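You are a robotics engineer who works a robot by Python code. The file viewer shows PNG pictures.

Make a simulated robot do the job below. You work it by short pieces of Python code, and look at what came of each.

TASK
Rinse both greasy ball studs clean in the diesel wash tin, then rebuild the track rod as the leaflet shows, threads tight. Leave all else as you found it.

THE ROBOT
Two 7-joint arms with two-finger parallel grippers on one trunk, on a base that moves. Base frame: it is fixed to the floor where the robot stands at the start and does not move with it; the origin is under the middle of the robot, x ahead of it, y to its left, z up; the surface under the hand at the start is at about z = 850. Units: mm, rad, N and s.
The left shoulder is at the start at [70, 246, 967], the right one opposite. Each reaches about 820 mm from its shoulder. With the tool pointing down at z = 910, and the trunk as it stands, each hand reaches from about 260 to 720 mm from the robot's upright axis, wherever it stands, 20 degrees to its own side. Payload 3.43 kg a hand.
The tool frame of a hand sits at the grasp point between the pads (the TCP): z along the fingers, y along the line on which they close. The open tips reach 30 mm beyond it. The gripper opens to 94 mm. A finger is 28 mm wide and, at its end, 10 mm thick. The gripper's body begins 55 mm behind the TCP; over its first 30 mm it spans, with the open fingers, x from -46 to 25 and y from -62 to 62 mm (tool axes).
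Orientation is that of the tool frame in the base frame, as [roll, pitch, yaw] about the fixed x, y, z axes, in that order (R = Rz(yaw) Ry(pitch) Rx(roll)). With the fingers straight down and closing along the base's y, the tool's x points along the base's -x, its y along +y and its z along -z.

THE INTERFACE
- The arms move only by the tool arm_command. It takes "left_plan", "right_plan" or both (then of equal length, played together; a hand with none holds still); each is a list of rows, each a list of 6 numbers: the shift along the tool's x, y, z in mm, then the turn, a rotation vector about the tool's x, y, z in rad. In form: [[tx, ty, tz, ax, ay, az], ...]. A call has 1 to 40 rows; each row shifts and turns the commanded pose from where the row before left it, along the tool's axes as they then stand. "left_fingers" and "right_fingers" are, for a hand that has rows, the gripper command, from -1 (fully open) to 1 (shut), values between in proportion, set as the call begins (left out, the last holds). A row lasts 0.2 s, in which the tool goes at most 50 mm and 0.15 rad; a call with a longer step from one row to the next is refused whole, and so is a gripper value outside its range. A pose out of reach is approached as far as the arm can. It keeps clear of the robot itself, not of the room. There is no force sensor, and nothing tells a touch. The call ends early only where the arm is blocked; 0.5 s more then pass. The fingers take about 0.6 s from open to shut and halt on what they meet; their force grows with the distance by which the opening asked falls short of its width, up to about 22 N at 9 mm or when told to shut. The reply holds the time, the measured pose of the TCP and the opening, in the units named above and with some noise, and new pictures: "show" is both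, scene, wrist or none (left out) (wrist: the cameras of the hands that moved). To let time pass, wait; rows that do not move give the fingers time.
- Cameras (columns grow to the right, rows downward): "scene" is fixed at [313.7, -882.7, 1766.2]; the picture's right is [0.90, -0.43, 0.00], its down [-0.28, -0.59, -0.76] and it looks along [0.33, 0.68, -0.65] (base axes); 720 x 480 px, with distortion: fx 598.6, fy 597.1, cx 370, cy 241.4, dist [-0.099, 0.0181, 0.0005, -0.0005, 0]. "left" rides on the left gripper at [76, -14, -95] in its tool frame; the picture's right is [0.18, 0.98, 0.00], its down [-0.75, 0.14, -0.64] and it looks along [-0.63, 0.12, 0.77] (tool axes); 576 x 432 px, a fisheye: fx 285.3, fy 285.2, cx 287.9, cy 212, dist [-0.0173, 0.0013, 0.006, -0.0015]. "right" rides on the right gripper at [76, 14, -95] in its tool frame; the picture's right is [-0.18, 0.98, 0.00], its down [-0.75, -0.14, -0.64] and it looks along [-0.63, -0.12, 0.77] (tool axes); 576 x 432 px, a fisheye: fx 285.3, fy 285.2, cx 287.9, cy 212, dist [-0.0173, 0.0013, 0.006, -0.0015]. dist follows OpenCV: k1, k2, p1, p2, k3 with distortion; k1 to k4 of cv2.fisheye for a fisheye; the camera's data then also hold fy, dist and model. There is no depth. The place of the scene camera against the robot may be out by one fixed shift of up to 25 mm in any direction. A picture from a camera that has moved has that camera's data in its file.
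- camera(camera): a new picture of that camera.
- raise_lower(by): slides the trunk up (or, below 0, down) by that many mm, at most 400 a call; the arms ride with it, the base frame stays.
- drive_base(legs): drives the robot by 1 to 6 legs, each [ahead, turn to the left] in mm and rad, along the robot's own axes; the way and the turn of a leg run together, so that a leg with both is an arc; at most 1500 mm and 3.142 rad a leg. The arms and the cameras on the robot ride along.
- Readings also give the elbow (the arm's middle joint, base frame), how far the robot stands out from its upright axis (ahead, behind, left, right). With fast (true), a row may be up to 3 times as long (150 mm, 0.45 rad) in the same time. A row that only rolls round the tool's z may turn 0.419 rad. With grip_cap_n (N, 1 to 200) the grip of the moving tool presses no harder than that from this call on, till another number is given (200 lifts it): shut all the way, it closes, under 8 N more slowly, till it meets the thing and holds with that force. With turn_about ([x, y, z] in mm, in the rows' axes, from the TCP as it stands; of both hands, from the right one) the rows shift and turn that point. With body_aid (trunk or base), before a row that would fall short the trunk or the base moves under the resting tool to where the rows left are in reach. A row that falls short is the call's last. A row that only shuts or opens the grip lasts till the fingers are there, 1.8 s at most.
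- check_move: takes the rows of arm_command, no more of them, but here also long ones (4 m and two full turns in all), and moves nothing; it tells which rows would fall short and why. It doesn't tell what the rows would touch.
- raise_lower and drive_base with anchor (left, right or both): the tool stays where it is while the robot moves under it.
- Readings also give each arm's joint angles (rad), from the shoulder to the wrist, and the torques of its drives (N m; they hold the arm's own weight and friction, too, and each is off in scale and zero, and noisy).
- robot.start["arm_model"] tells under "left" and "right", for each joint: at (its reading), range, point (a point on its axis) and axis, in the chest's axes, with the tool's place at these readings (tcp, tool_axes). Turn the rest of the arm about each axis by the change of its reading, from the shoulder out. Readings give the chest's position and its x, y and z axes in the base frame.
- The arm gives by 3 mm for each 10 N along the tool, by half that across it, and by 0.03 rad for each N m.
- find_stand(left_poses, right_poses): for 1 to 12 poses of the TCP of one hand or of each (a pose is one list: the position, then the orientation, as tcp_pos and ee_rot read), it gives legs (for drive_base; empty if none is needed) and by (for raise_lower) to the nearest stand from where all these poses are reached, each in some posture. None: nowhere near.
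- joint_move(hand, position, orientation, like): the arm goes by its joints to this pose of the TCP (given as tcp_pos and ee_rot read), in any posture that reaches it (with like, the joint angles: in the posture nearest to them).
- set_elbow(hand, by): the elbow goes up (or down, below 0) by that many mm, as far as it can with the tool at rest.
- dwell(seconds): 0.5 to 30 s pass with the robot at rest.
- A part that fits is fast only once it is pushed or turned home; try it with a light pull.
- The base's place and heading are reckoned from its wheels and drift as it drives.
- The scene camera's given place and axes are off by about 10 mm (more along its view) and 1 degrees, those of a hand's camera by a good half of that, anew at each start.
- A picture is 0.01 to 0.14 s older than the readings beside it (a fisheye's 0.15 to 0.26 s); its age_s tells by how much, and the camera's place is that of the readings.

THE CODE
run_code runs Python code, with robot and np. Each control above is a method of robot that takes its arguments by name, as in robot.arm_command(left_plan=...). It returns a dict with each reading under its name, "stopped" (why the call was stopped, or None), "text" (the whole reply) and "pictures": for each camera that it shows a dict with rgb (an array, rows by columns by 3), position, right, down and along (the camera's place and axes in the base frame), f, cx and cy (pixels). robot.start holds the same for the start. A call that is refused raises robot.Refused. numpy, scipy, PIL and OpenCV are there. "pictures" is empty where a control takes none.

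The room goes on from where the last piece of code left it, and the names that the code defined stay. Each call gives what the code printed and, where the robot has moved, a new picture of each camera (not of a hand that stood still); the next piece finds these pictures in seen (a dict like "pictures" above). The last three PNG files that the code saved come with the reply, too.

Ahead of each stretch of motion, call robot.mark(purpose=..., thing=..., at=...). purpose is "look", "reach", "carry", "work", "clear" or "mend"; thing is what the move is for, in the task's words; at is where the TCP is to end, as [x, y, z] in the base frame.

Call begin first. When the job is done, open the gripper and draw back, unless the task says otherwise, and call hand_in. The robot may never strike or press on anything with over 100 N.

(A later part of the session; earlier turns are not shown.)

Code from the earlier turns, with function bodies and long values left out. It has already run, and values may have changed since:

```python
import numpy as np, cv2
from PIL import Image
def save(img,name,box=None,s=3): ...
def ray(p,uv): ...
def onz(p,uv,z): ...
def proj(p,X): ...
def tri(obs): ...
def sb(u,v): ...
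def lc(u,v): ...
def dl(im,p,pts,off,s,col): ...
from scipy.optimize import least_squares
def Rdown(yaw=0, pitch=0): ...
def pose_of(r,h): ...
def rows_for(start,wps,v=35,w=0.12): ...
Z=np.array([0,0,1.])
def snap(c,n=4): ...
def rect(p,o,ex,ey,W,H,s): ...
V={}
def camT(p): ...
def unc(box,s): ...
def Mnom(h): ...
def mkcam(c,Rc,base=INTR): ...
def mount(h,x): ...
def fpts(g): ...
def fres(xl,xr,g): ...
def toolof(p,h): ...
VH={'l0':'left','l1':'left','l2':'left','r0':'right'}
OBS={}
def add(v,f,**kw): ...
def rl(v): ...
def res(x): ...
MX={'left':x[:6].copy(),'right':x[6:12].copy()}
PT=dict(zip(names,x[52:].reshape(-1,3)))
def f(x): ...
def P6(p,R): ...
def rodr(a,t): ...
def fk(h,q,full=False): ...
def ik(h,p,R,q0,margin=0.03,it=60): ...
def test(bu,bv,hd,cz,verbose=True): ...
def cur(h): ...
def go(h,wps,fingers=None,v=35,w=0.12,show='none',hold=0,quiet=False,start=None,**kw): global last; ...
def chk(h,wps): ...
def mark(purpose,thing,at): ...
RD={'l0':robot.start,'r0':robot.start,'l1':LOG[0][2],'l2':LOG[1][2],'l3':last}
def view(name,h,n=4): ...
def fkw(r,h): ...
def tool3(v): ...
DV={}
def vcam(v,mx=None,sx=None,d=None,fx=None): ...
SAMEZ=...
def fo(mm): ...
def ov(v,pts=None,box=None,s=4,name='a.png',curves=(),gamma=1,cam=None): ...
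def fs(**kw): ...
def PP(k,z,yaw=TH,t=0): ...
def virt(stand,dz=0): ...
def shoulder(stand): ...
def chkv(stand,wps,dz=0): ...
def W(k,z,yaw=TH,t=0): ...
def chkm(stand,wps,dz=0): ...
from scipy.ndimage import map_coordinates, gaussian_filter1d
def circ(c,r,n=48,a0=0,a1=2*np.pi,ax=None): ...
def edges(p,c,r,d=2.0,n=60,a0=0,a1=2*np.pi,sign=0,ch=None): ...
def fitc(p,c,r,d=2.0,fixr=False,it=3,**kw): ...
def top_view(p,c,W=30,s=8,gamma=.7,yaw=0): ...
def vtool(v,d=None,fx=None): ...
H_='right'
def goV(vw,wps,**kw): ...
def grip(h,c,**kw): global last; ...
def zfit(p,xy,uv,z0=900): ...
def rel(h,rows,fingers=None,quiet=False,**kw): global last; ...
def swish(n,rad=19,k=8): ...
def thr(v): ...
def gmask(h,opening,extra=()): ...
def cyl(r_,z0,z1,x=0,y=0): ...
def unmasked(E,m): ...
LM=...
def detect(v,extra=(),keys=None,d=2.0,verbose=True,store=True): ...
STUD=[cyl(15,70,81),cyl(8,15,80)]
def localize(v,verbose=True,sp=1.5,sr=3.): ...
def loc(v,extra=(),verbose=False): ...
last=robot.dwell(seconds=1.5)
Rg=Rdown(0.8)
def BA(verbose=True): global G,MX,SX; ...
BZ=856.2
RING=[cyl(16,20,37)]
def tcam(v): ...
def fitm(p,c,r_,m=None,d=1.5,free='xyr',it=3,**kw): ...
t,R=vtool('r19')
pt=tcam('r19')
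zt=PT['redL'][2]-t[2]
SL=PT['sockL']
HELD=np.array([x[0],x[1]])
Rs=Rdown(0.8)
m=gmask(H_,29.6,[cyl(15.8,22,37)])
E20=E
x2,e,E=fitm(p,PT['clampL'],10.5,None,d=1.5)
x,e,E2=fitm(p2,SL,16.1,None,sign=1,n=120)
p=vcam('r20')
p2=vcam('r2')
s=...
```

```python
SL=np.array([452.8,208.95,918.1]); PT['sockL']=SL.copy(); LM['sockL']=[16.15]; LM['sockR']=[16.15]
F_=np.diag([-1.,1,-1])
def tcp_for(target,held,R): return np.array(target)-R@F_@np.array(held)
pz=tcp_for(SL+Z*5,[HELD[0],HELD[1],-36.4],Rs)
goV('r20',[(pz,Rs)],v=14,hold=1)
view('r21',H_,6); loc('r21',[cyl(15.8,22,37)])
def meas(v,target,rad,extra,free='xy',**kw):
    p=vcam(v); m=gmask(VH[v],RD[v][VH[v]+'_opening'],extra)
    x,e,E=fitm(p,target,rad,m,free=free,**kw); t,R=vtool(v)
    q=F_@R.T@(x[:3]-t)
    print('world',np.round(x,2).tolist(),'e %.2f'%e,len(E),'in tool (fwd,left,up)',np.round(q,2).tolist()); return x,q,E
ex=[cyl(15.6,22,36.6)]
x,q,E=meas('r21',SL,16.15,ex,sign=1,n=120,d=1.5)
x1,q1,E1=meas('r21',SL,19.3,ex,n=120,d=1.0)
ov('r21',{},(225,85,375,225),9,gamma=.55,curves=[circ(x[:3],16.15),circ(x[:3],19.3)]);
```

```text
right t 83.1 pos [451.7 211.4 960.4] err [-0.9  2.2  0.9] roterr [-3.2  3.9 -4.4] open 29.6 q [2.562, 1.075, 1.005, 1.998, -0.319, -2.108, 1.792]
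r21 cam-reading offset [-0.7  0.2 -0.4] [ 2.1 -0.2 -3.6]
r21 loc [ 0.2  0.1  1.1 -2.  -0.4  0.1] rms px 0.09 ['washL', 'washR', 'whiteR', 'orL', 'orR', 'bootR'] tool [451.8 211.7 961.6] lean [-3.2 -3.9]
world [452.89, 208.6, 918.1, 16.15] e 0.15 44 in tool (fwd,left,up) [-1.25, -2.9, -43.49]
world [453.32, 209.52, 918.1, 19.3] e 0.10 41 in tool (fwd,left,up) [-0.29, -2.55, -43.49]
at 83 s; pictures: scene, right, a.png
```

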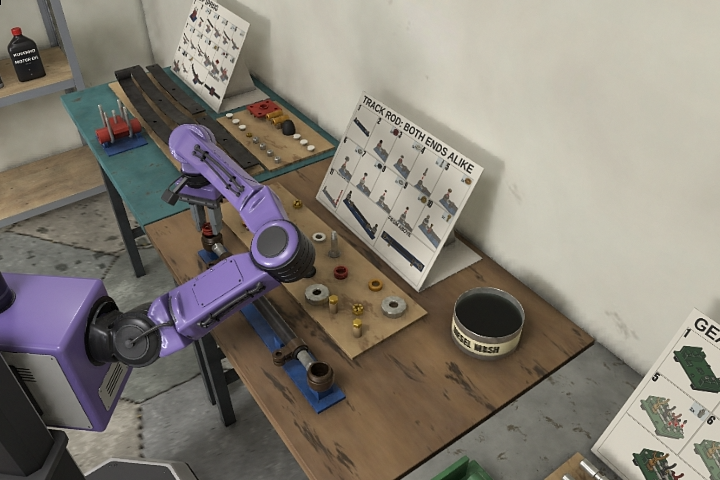

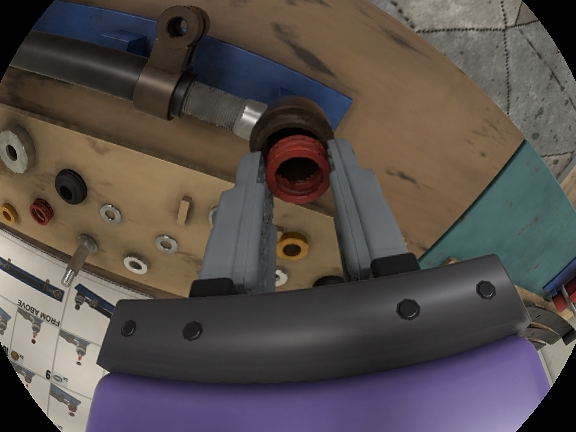

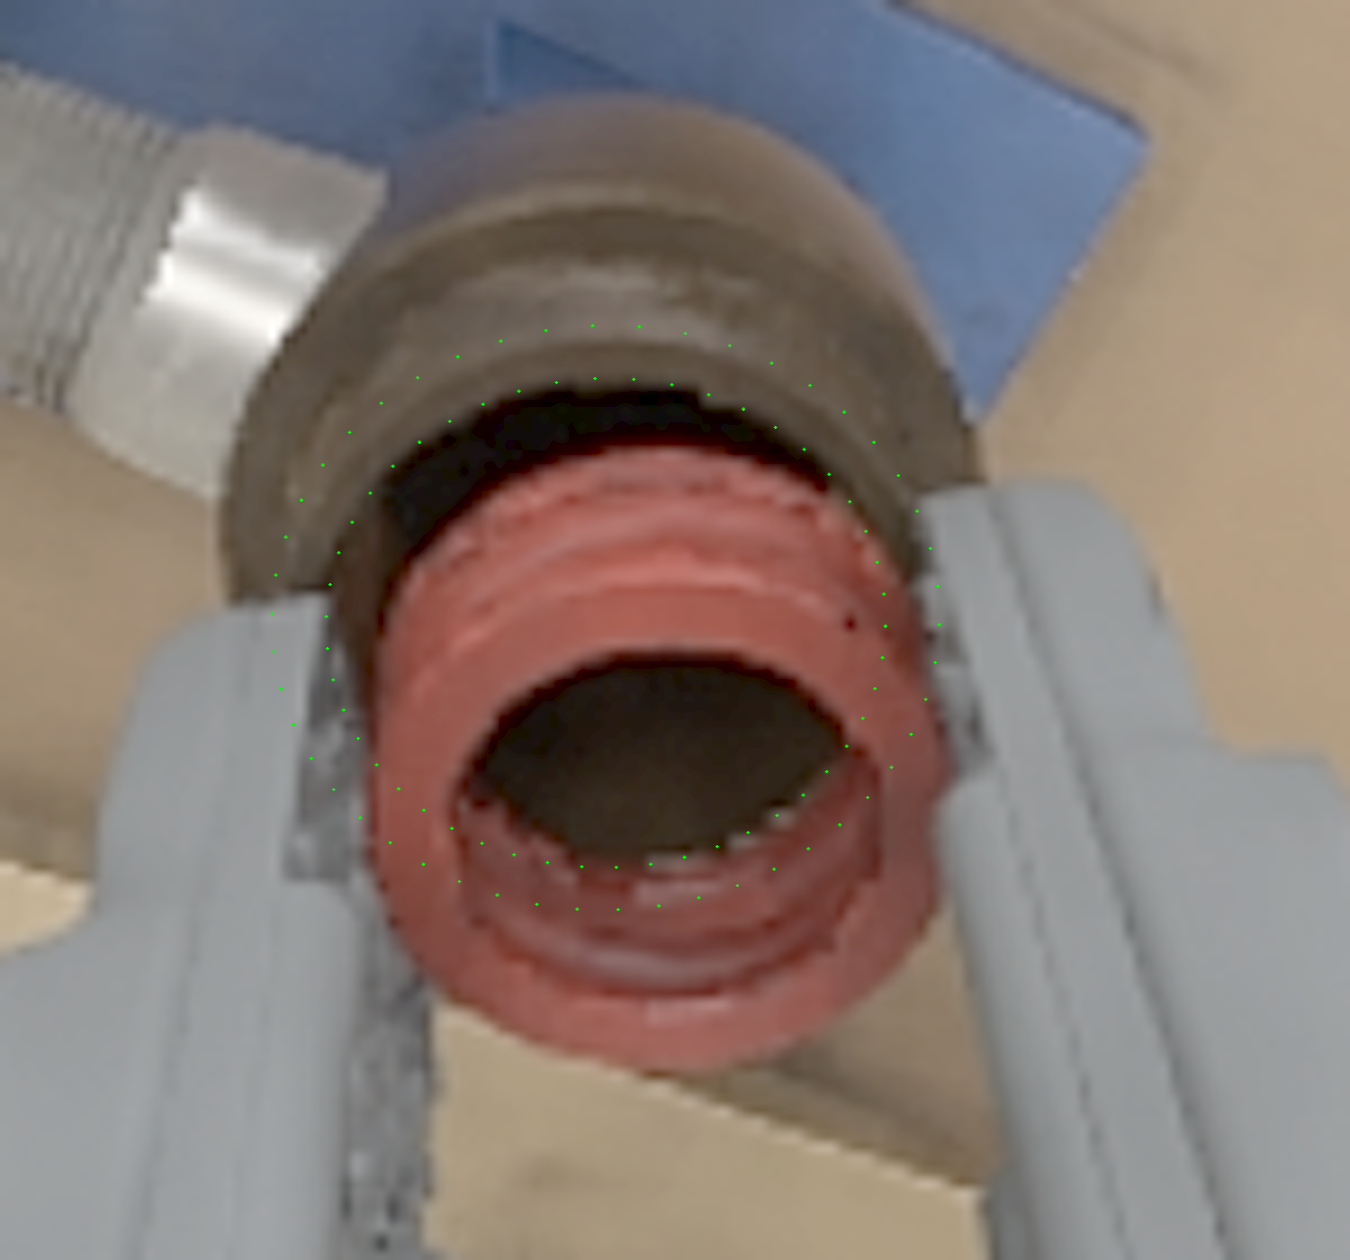

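```python
last=robot.dwell(seconds=1.0)
print(last['right_tcp_pos'],last['right_joint angles'],last['right_joint torques'])
view('r22',H_,6); loc('r22',[cyl(15.8,22,37)])
x,q,E=meas('r22',SL,16.15,ex,sign=1,n=120,d=1.5,free='xyr')
p=vcam('r22')
im=ov('r22',{},(225,85,375,225),9,gamma=.55,curves=[onz(p,E,918.1)]);
```

```text
[451.7, 211.3, 960.7] [2.562, 1.077, 1.005, 1.998, -0.319, -2.108, 1.791] [14.16, -3.2, 7.83, -3.59, 0.06, -0.08, -0.01]
r22 cam-reading offset [-0.7  0.3 -0.3] [ 0.1  0.  -3.8]
r22 loc [ 0.6  0.4 -0.6 -1.8  0.2  1. ] rms px 0.09 ['washL', 'washR', 'whiteR', 'orL', 'orR', 'bootR'] tool [452.3 211.8 960.1] lean [-4.4 -2.1]
world [453.8, 209.37, 918.1, 17.33] e 0.09 39 in tool (fwd,left,up) [-0.48, -2.85, -42.0]
at 84 s; pictures: scene, a.png
```

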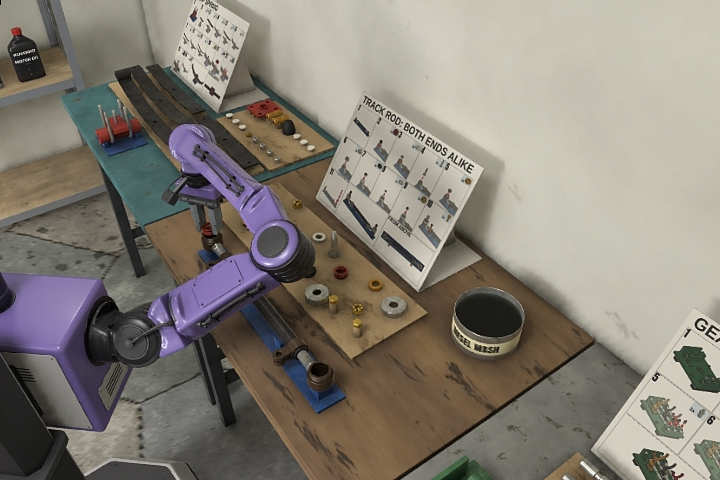

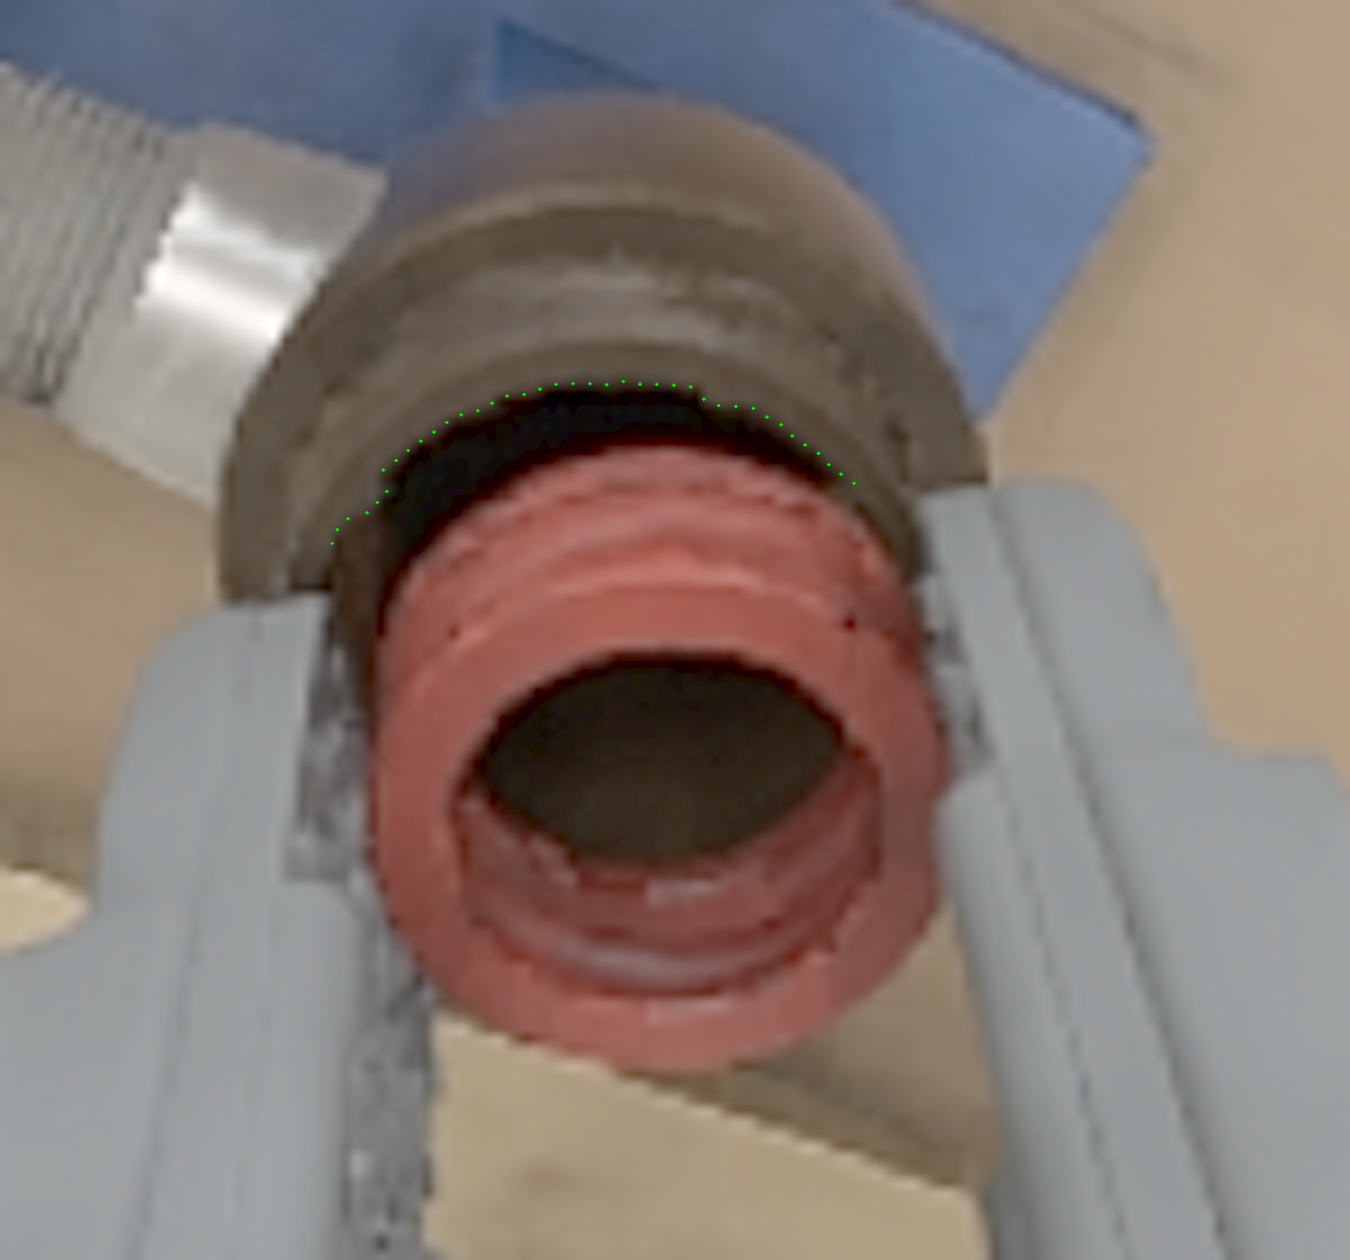

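```python
from scipy.ndimage import gaussian_filter
PATCH={}
def patch(p,X,W,s=3):
    n=int(2*W*s)+1; g=(np.arange(n)-(n-1)/2)/s; gx,gy=np.meshgrid(g,g)
    uv=proj(p,np.stack([X[0]+gx,X[1]+gy,X[2]+0*gx],-1).reshape(-1,3))
    im=p['rgb'].astype(float)
    a=np.stack([map_coordinates(im[...,k],[uv[:,1],uv[:,0]],order=1,mode='nearest') for k in range(3)],-1).reshape(n,n,3)
    a=np.log(a+12); a=gaussian_filter(a,(1.5,1.5,0))-gaussian_filter(a,(4*s,4*s,0))
    return a,uv
def track(v,k,m,rng=3.):
    v0,W=PATCH[k]; p=vcam(v); p0=vcam(v0); X0=onz(p0,OBS[(v0,k)],PT[k][2])
    a,_=patch(p0,X0,W+rng); b,uv=patch(p,PT[k],W+rng); n=int(rng*3)
    uvi=uv.reshape(b.shape[0],-1,2)[n:-n,n:-n].reshape(-1,2)
    if unmasked(uvi,m).mean()<.99: return None,0
    cc=cv2.matchTemplate(b.astype(np.float32),a[n:-n,n:-n].astype(np.float32),cv2.TM_CCOEFF_NORMED)
    j,i=np.unravel_index(cc.argmax(),cc.shape)
    if min(i,j)<1 or max(i,j)>=cc.shape[0]-1: return None,cc.max()
    c=cc[j-1:j+2,i-1:i+2].astype(float); g=np.array([c[1,2]-c[1,0],c[2,1]-c[0,1]])/2
    Hh=np.array([[c[1,2]+c[1,0]-2*c[1,1],(c[2,2]+c[0,0]-c[0,2]-c[2,0])/4],[0,c[2,1]+c[0,1]-2*c[1,1]]]); Hh[1,0]=Hh[0,1]
    d=-np.linalg.solve(Hh,g)
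    if np.abs(d).max()>1.5: return None,cc.max()
    return proj(p,PT[k]+np.r_[(np.array([i,j])+d-n)/3,0]),cc.max()
def addpatch(k,v,uv,z,W):
    PT[k]=onz(vcam(v),uv,z); OBS[(v,k)]=np.array(uv,float); PATCH[k]=(v,W)
def loc(v,extra=(),verbose=False):
    m=gmask(VH[v],RD[v][VH[v]+'_opening'],extra)
    for it,d in enumerate([3.0,1.5,1.2]):
        for k in LM: OBS.pop((v,k),None)
        detect(v,extra,d=d,verbose=verbose and it==2)
        for k in PATCH:
            if PATCH[k][0]==v: continue
            OBS.pop((v,k),None); uv,c=track(v,k,m,4 if it==0 else 2)
            if verbose and it==2 and c>0: print(k,'ncc %.2f'%c,None if uv is None else uv-proj(vcam(v),PT[k]))
            if uv is not None and c>.8: OBS[(v,k)]=uv
        localize(v,it==2)
f_=unc((150,0),5); TZ=849.5
addpatch('kPFL','r20',f_(990,444),853.8,8)
addpatch('k1','r20',f_(1200,780),TZ,16)
addpatch('k2','r20',f_(690,140),TZ,13)
addpatch('k3','r20',f_(890,305),TZ,11)
addpatch('k4','r20',f_(1190,180),TZ,15)
addpatch('kear','r20',proj(vcam('r20'),PT['clampL']),PT['clampL'][2],6.5)
addpatch('krib','r20',f_(230,945),863,12)
SAMEZ.append(['k1','k2','k3','k4'])
LM['clampL']=[6.2,11.67]; del PATCH['kear']; del OBS[('r20','kear')]
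SPR=[cyl(15.8,22,37)]
for v in ['r21','r22']: loc(v,SPR,v=='r22')
for v in ['r2','r3']: loc(v)
for v in ['r4','r5','r11']: loc(v,STUD)
BA(False)
for v in ['r20','r21','r22']: loc(v,SPR)
print({k:np.round(PT[k],1).tolist() for k in list(PATCH)+['sockL','clampL']})
```

```text
r21 loc [ 0.1 -0.1  1.1 -1.9 -0.6  0.6] rms px 0.14 ['washL', 'washR', 'whiteR', 'orL', 'orR', 'bootR', 'clampL', 'kPFL', 'k2', 'k3', 'k4', 'krib'] tool [451.7 211.5 961.6] lean [-3.  -3.8]
washL d [ 0.1 -0. ] r [6.27, 12.55] e 0.16 106 
washR d [-0.  -0.1] r [6.16, 12.81] e 0.24 103 
whiteR d [0.3 0.2] r [8.19, 15.42] e 0.24 112 
orL d [-0. -0.] r [8.81] e 0.17 54 
orR d [-0.2 -0.1] r [8.71] e 0.15 38 
redR d [-0.5 -0.8] r [9.44] e 0.23 31 BAD
bootR d [-0.2 -0.1] r [8.35] e 0.15 60 
capL d [-0.7  0.3] r [9.49] e 0.11 49 BAD
clampL d [ 0.1 -0.1] r [5.96, 11.67] e 0.14 102 
kPFL ncc 0.97 [0.1 0.1]
k2 ncc 0.99 [0.5 0.1]
k3 ncc 0.98 [ 0.1 -0. ]
k4 ncc 0.94 [-0.8 -0.1]
krib ncc 0.97 [0.1 0. ]
r22 loc [ 0.5  0.4 -0.8 -1.8 -0.5  0.6] rms px 0.22 ['washL', 'washR', 'whiteR', 'orL', 'orR', 'bootR', 'clampL', 'kPFL', 'k2', 'k3', 'k4', 'krib'] tool [452.3 211.9 959.9] lean [-3.7 -2.2]
r2 loc [ 0.3 -0.1 -0.7 -0.4  0.7  0.6] rms px 0.45 ['redL', 'nutL', 'cBL', 'pBL', 'stud1', 'stud2', 'washR', 'whiteL', 'whiteR', 'orL', 'orR', 'redR', 'bootL', 'bootR', 'sockL', 'k1', 'krib'] tool [ 578.4  191.  1037.4] lean [-1.5 -0.5]
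r3 loc [ 0.2  0.   0.6 -1.6  2.4  0.8] rms px 0.36 ['pBL', 'nutL', 'redL', 'stud1', 'washL', 'washR', 'whiteR', 'bootR', 'k1'] tool [565.2 212.7 971.9] lean [-3.6 -4.9]
r4 loc [-0.4  0.   0.4  1.8  1.   1.2] rms px 0.73 ['washL', 'washR', 'whiteR', 'orL', 'bootL', 'bootR', 'k1', 'krib'] tool [564.8 212.5 935.2] lean [0.7 5.1]
r5 loc [-0.6 -0.6 -0.1  1.3  0.9  3.1] rms px 0.74 ['washL', 'washR', 'whiteR', 'orL', 'redR', 'bootL', 'bootR', 'k1', 'krib'] tool [564.8 212.7 937.1] lean [1.6 5.4]
r11 loc [-0.1 -1.8  3.4 -0.8  1.2  2.5] rms px 0.59 ['washL', 'washR', 'whiteR', 'orL', 'bootL', 'bootR', 'k1', 'krib'] tool [565.  208.8 953. ] lean [-4.3 -8.3]
r20 loc [ 0.   0.7  0.3  3.4 -4.5  0.4] rms px 0.13 ['pFL', 'kPFL', 'k1', 'k2', 'k3', 'k4', 'krib', 'washR', 'whiteR', 'orL', 'orR', 'bootR', 'clampL'] tool [454.5 207.8 993.8] lean [2.8 1.9]
r21 loc [ 0.  -0.   1.  -1.5 -0.8  0.2] rms px 0.09 ['washL', 'washR', 'whiteR', 'orL', 'orR', 'bootR', 'clampL', 'kPFL', 'k2', 'k3', 'k4', 'krib'] tool [451.7 211.6 961.5] lean [-2.9 -3.3]
r22 loc [ 0.5  0.5 -0.8 -1.5 -0.1  0.2] rms px 0.09 ['washL', 'washR', 'whiteR', 'orL', 'orR', 'bootR', 'clampL', 'kPFL', 'k2', 'k3', 'k4', 'krib'] tool [452.2 211.9 960. ] lean [-4.1 -1.9]
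{'kPFL': [419.5, 236.7, 854.8], 'k1': [444.2, 316.6, 846.7], 'k2': [408.3, 169.1, 846.7], 'k3': [411.7, 210.9, 846.7], 'k4': [362.2, 234.8, 846.7], 'krib': [578.3, 179.3, 860.3], 'sockL': [452.9, 209.1, 917.9], 'clampL': [428.3, 121.8, 905.1]}
at 84 s; pictures: none, as the robot has not moved
```

```python
SL=PT['sockL'].copy()
def intool(v,X): t,R=vtool(v); return F_@R.T@(np.array(X)-t)
print('map',intool('r22',SL))
x,q,E=meas('r22',SL,16.07,ex,sign=1,n=120,d=1.5)
def nudge(h,fwd=0,left=0,up=0,n=1,hold=3,rot=(0,0,0),**kw):
    return rel(h,[[-fwd/n,left/n,-up/n]+[a/n for a in rot]]*n+[[0]*6]*hold,**kw)
tgt=(intool('r22',SL)+q)/2
d=tgt[:2]-HELD; print(d)
nudge(H_,d[0],d[1],-3.5,n=2)
view('r23',H_,6); loc('r23',SPR); print('map',intool('r23',SL))
x,q,E=meas('r23',SL,16.07,ex,sign=1,n=120,d=1.5)
ov('r23',{},(225,85,375,225),9,gamma=.55,curves=[circ(SL,16.07),circ(SL,19.0)]);
```

```text
map [ -1.4  -2.5 -42.1]
world [452.65, 208.58, 917.92, 16.07] e 0.18 42 in tool (fwd,left,up) [-1.91, -2.73, -42.06]
[-1.6 -2.3]
t 85.1 pos [452.3, 208.9, 956.0] rot [3.139, -0.005, -2.346] open 29.6 q7 1.792 tau [13.96, -3.31, 7.84, -3.54, 0.1, -0.1, -0.02]
r23 cam-reading offset [-1.1 -0.4 -0.9] [ 1.5 -1.3 -2.9]
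r23 loc [ 0.   0.4 -0.4 -0.2 -1.  -0.6] rms px 0.11 ['washR', 'whiteR', 'orL', 'bootR', 'clampL', 'kPFL', 'k2', 'k3'] tool [451.7 208.9 955.4] lean [-3.5 -1.7]
map [  1.1  -0.8 -37.5]
world [452.58, 208.12, 917.92, 16.07] e 0.05 14 in tool (fwd,left,up) [0.16, -1.26, -37.46]
at 85 s; pictures: scene, right, a.png
```

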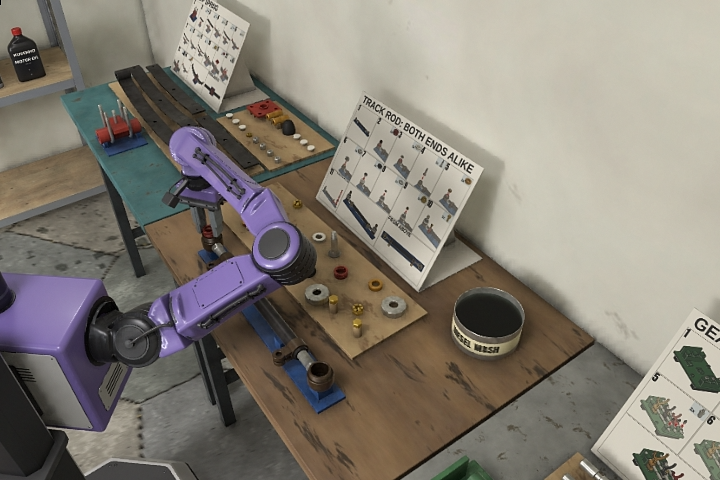

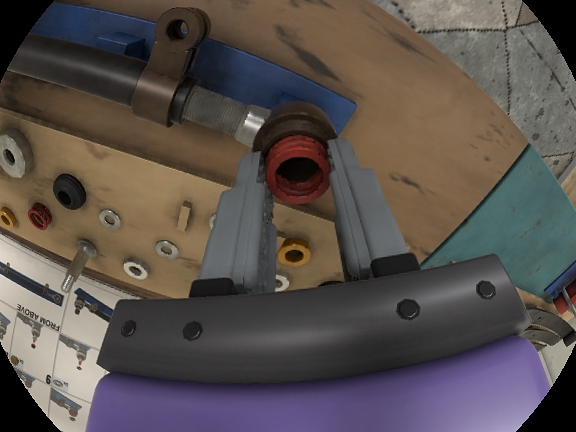

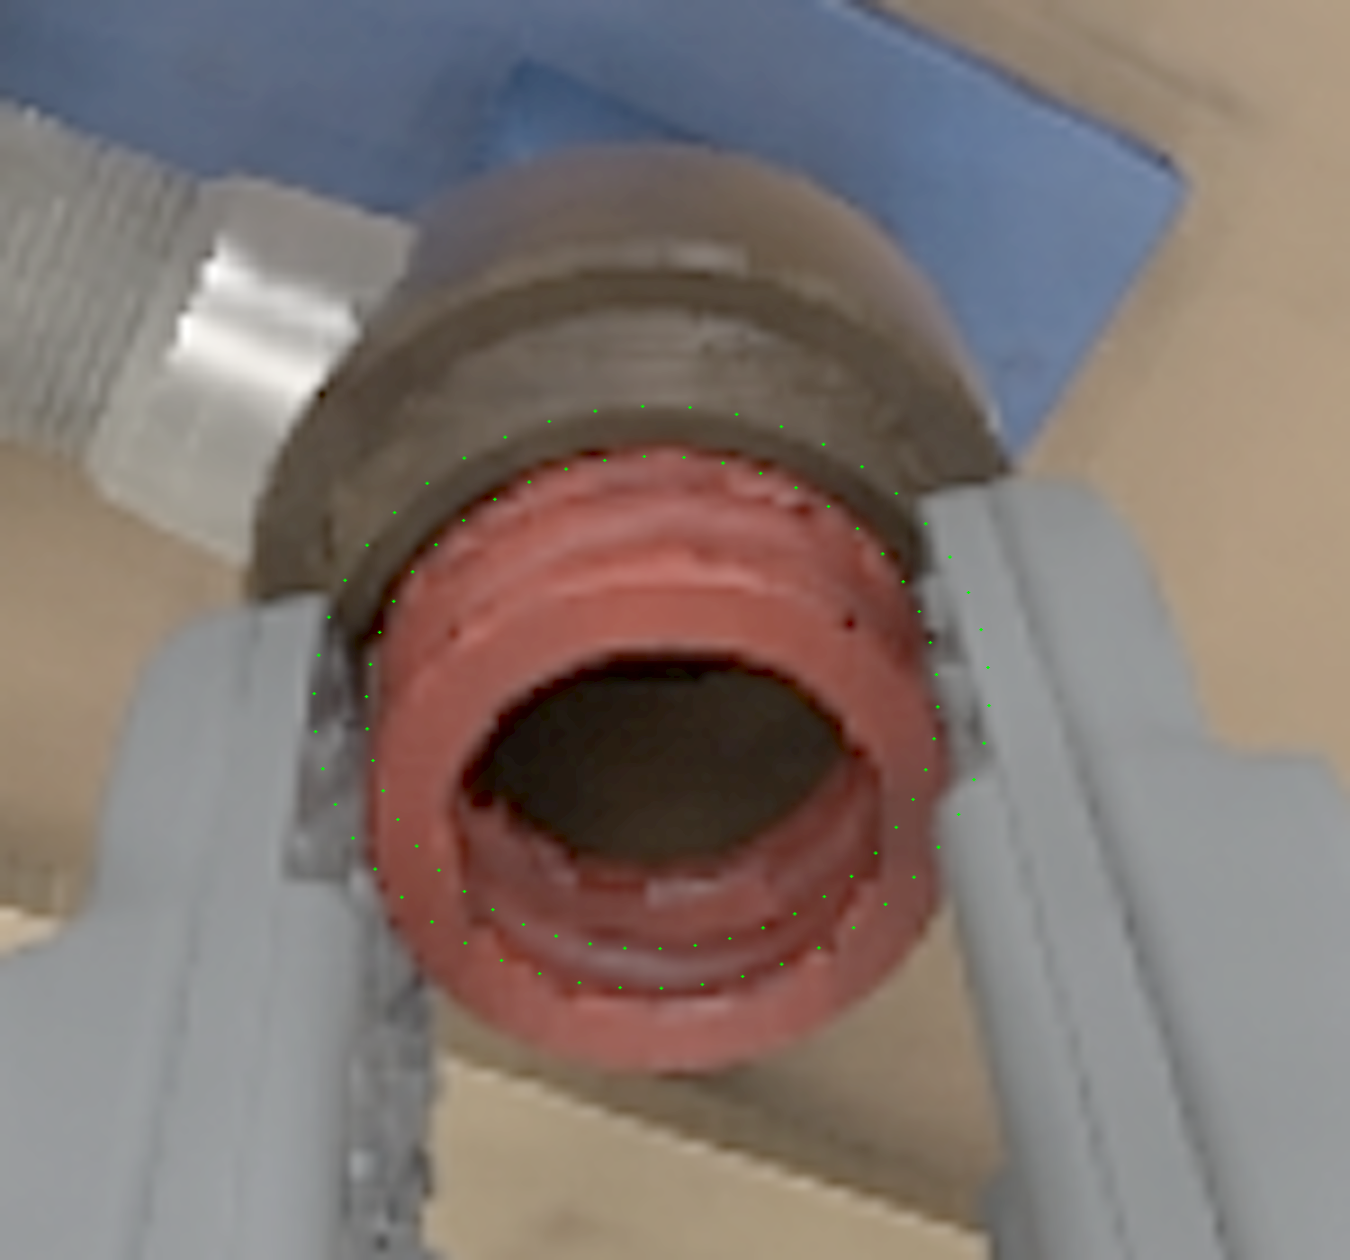

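```python
rel(H_,[[-0.8,-0.4,0.3,0,0,0]]+[[0,0,2.0,0,0,0]]*3+[[0]*6]*3)
view('r24',H_,6); loc('r24',SPR); print('map',intool('r24',SL))
pt=tcam('r24'); m=gmask(H_,last['right_opening']); x,e,E=fitm(pt,[0,0,-22.7],11.05,m); print('held',np.round(x,2).tolist(),e)
ov('r24',{},(225,85,375,225),9,gamma=.55,curves=[circ(SL,19.0)]);
```

```text
t 86.6 pos [453.0, 208.4, 952.6] rot [3.14, 0.001, -2.348] open 29.6 q7 1.785 tau [11.43, -3.25, 6.07, -2.11, 0.28, 0.12, -0.01]
r24 cam-reading offset [-0.4  0.3  0.1] [-2.8 -1.1 -0.5]
r24 loc [-0.3  0.3 -1.7 -0.5  0.6  0.4] rms px 0.14 ['washR', 'orL', 'bootR', 'clampL', 'kPFL', 'k2', 'k3', 'krib'] tool [452.6 208.8 951.5] lean [-0.6 -0.1]
map [  0.4  -0.  -33.5]
held [-0.6, -0.38, -22.7, 10.96] 0.12708625157715758
at 87 s; pictures: scene, right, a.png
```

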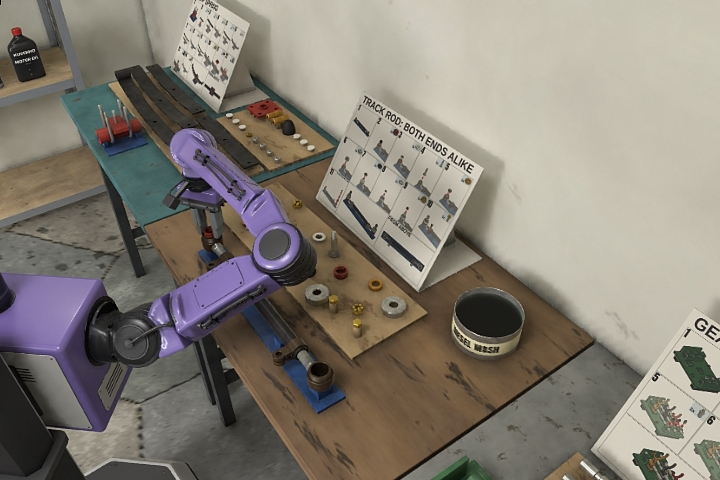

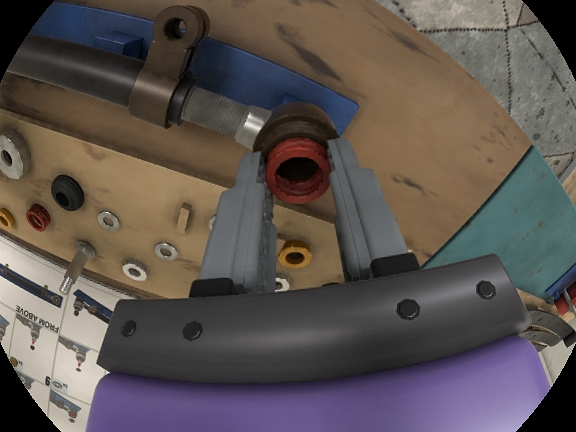

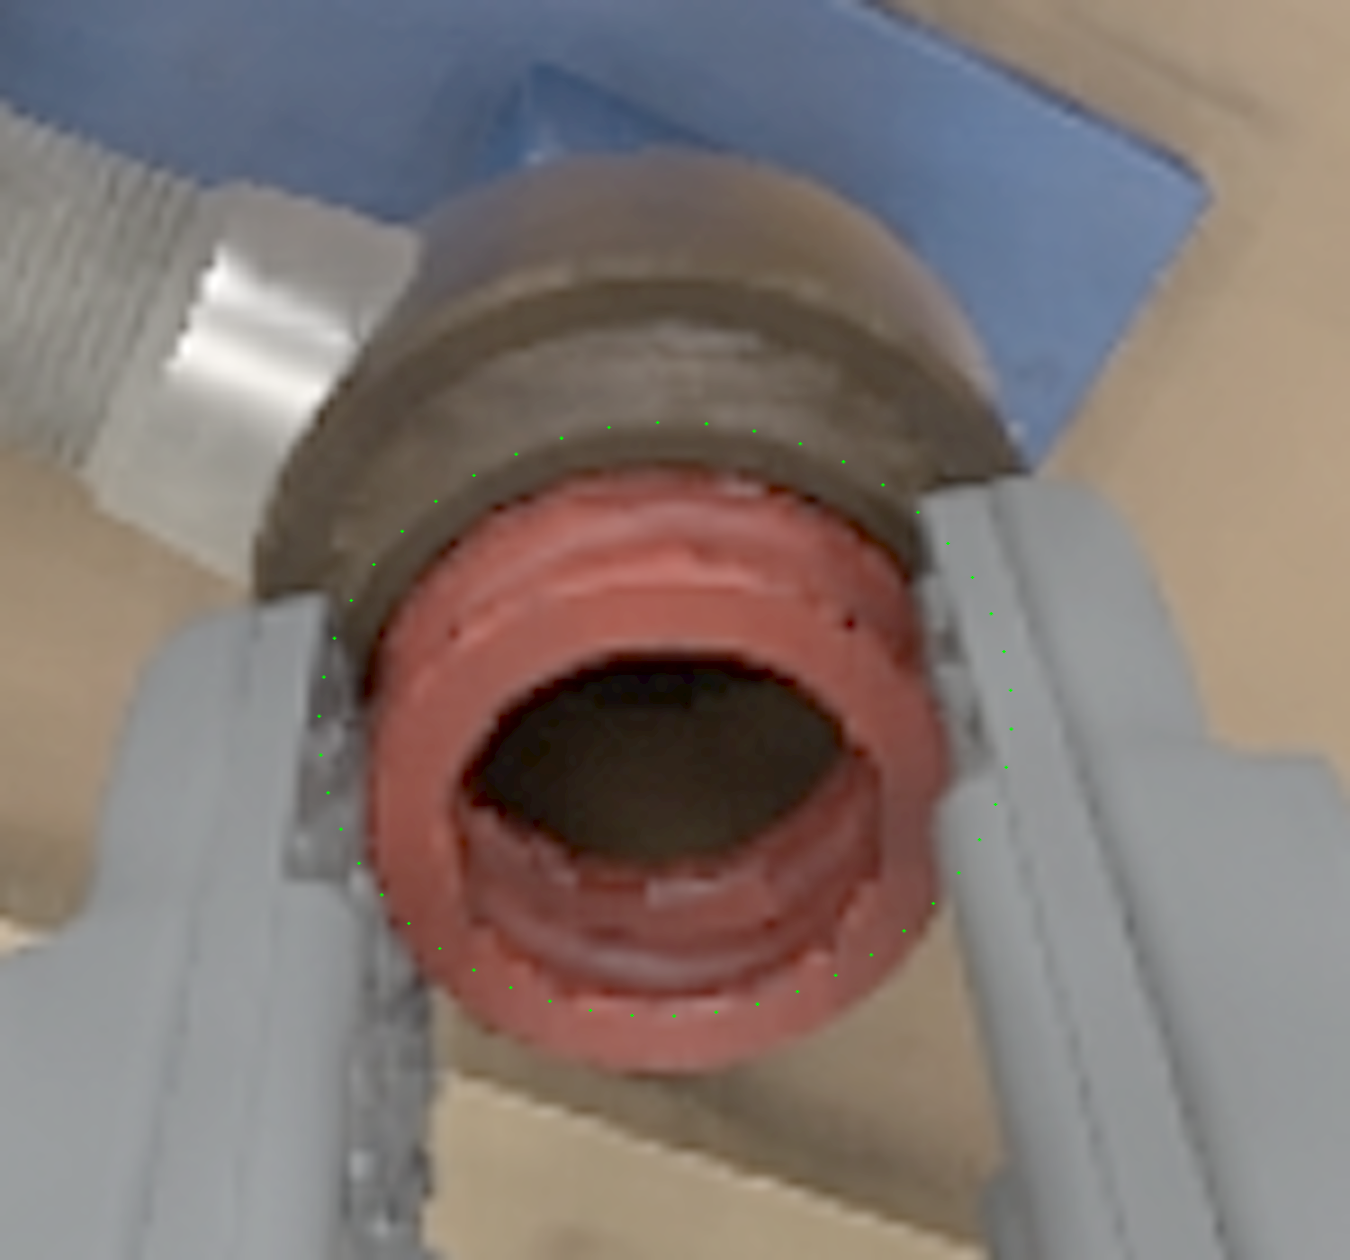

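```python
def jac(r,h):
    P_,Rt_,pts,axs=fk(h,r[h+'_joint angles'],True); A=np.array(r['chest axes']).T
    J=np.vstack([A@np.cross(axs,P_-pts).T/1000,A@axs.T]); return J
def wrench(r0,r1,h='right',at=-33,full=False):
    # external force on the hand (fwd,left,up) and torque, from the change of the drive torques
    dt=np.array(r1[h+'_joint torques'])-np.array(r0[h+'_joint torques']); J=jac(r1,h); t,R=pose_of(r1,h); U=R@F_
    off=U@np.array([0,0,at/1000.]); Jv=J[:3]+np.cross(J[3:].T,off).T
    A=-np.vstack([U.T@Jv,U.T@J[3:]]).T
    w=1/np.array([.15,.15,.1,.1,.04,.04,.02]); pr=np.diag(1/np.array([30,30,30,.3,.3,2.]))
    x=np.linalg.lstsq(np.vstack([A*w[:,None],pr]),np.r_[dt*w,np.zeros(6)],rcond=None)[0]
    print('F',np.round(x[:3],1).tolist(),'M',np.round(x[3:],2).tolist(),'res',np.round(A@x-dt,2).tolist()); return x
wrench(RD['r22'],RD['r23']); wrench(RD['r23'],RD['r24']);
Image.fromarray(np.hstack([ov(v,{},(255,115,345,215),8,name=None,gamma=.5) for v in ['r23','r24']])).save('a.png')
ov('r2',{},(390,0,470,70),14,gamma=.45,name='b.png');
```

```text
F [-0.1, -0.3, -0.0] M [0.1, -0.08, -0.01] res [0.12, -0.01, -0.05, 0.01, -0.0, 0.01, -0.0]
F [1.0, -0.9, 7.2] M [-0.05, 0.14, 0.01] res [0.2, -0.09, -0.11, -0.01, 0.0, 0.01, -0.0]
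at 87 s; pictures: a.png, b.png
```

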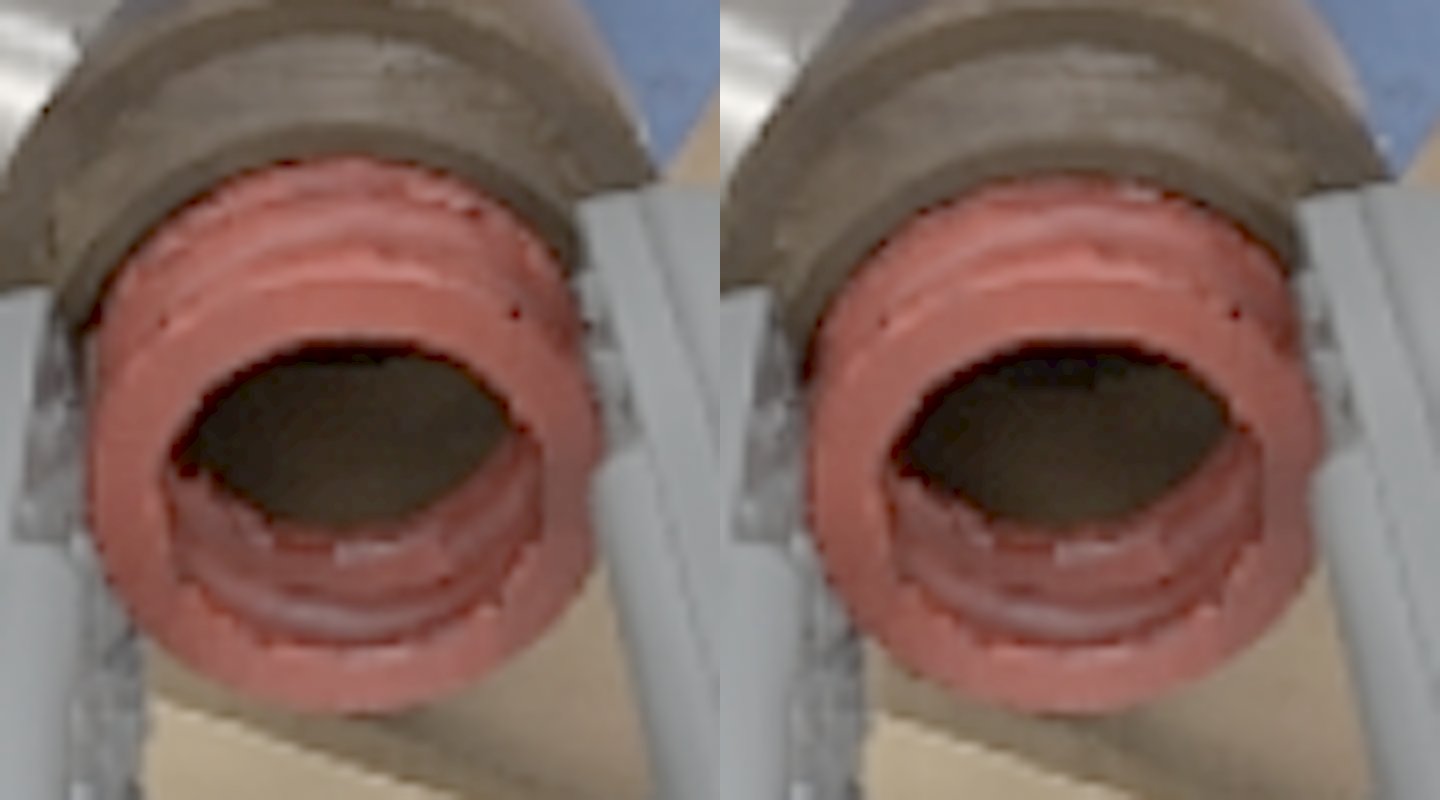

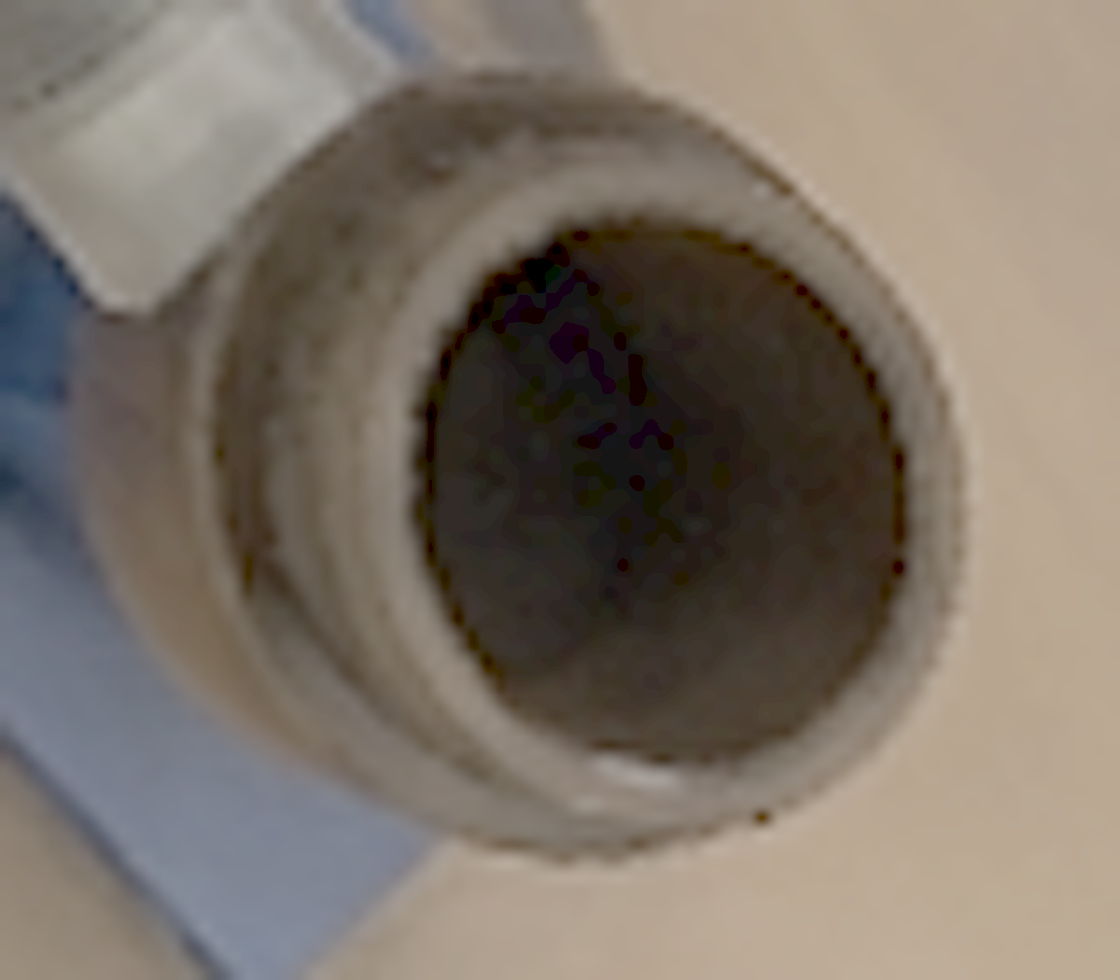

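```python
nudge(H_,0.6,0.3,0)
wrench(RD['r23'],last)
view('r25',H_,6); loc('r25',SPR); print('map',intool('r25',SL))
Image.fromarray(np.hstack([ov(v,{},(255,115,345,215),8,name=None,gamma=.5) for v in ['r24','r25']])).save('a.png')
```

```text
t 87.5 pos [453.0, 208.4, 952.6] rot [3.14, 0.001, -2.348] open 29.6 q7 1.785 tau [11.56, -3.03, 6.19, -2.38, 0.24, 0.08, 0.01]
F [0.7, -0.2, 6.6] M [-0.14, 0.1, 0.03] res [0.27, -0.12, -0.14, -0.01, 0.0, 0.01, -0.0]
r25 cam-reading offset [-0.4  0.3  0.1] [-2.8 -1.1 -0.5]
r25 loc [-0.3  0.3 -1.7 -1.   1.2  0.4] rms px 0.14 ['washL', 'washR', 'whiteR', 'orL', 'redR', 'bootR', 'clampL', 'kPFL', 'k2', 'k3', 'krib'] tool [452.7 208.9 951.4] lean [-1.3 -0.6]
map [  0.3  -0.  -33.5]
at 88 s; pictures: scene, a.png
```

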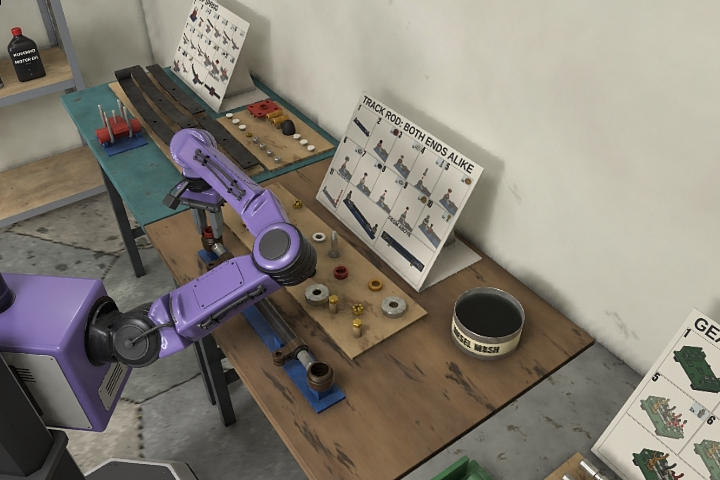

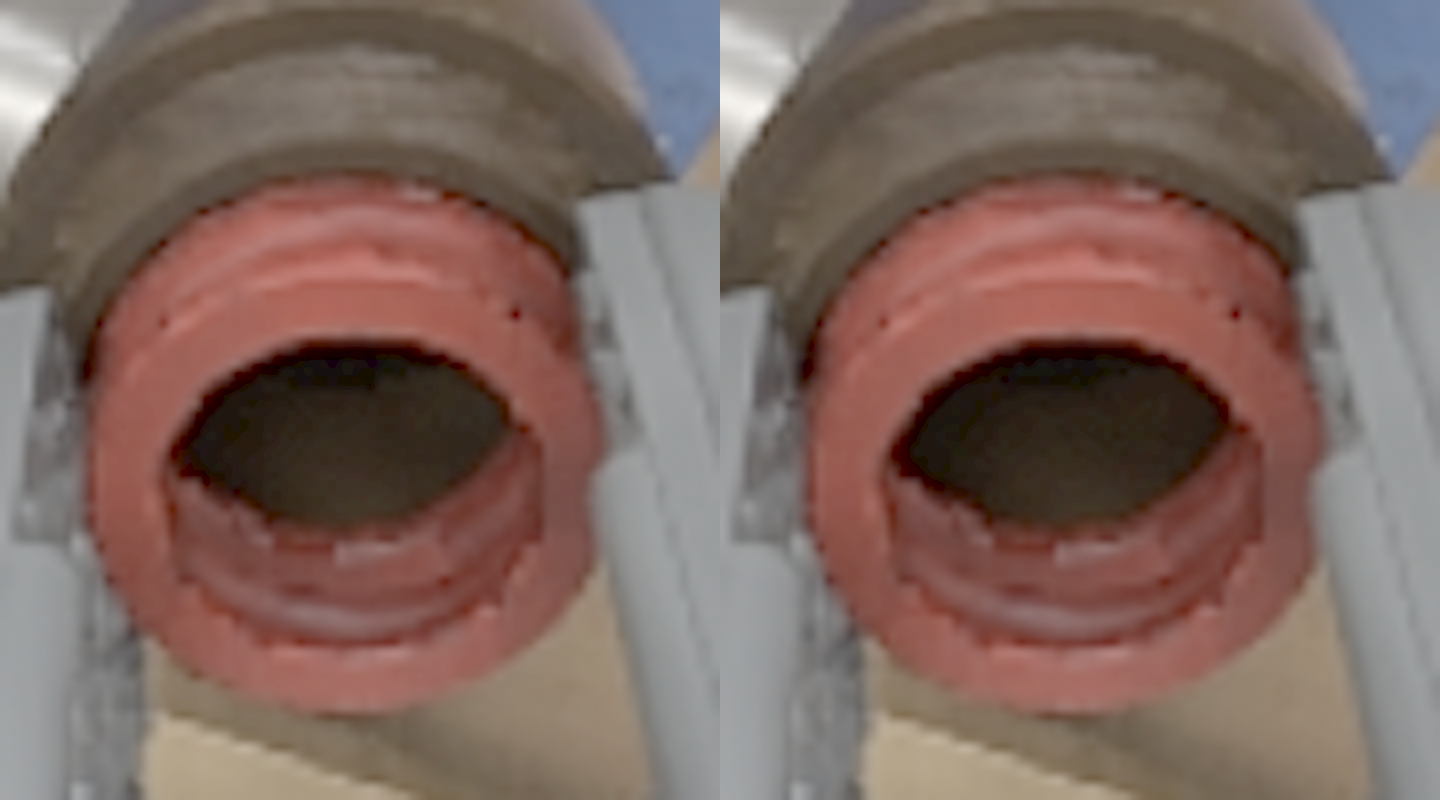

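```python
mark('clear','spring',[453,209,951])
rel(H_,[[0,0,-1,0,0,0]]+[[0]*6]*4,fingers=fo(40))
wrench(RD['r23'],last)
view('r26',H_,6); loc('r26',SPR); print('map',intool('r26',SL))
ov('r26',{},(225,85,375,225),9,gamma=.5,curves=[circ(SL,19.0)]);
```

```text
t 88.6 pos [452.6, 209.4, 951.5] rot [-3.14, -0.005, -2.347] open 39.5 q7 1.785 tau [13.71, -2.98, 7.78, -3.41, 0.07, -0.12, -0.01]
F [0.6, 0.8, 0.7] M [-0.17, 0.16, 0.01] res [0.16, -0.1, -0.09, -0.02, 0.0, 0.0, -0.0]
r26 cam-reading offset [ 0.5  0.4 -1.4] [-1.6  0.6 -2.6]
r26 loc [-0.3 -0.2 -1.  -0.5  0.9  0.1] rms px 0.12 ['washL', 'washR', 'whiteR', 'orL', 'redR', 'bootR', 'clampL', 'kPFL', 'k2', 'k3'] tool [452.8 209.2 950.6] lean [-3.6 -5.9]
map [  0.2  -0.1 -32.7]
at 89 s; pictures: scene, right, a.png
```

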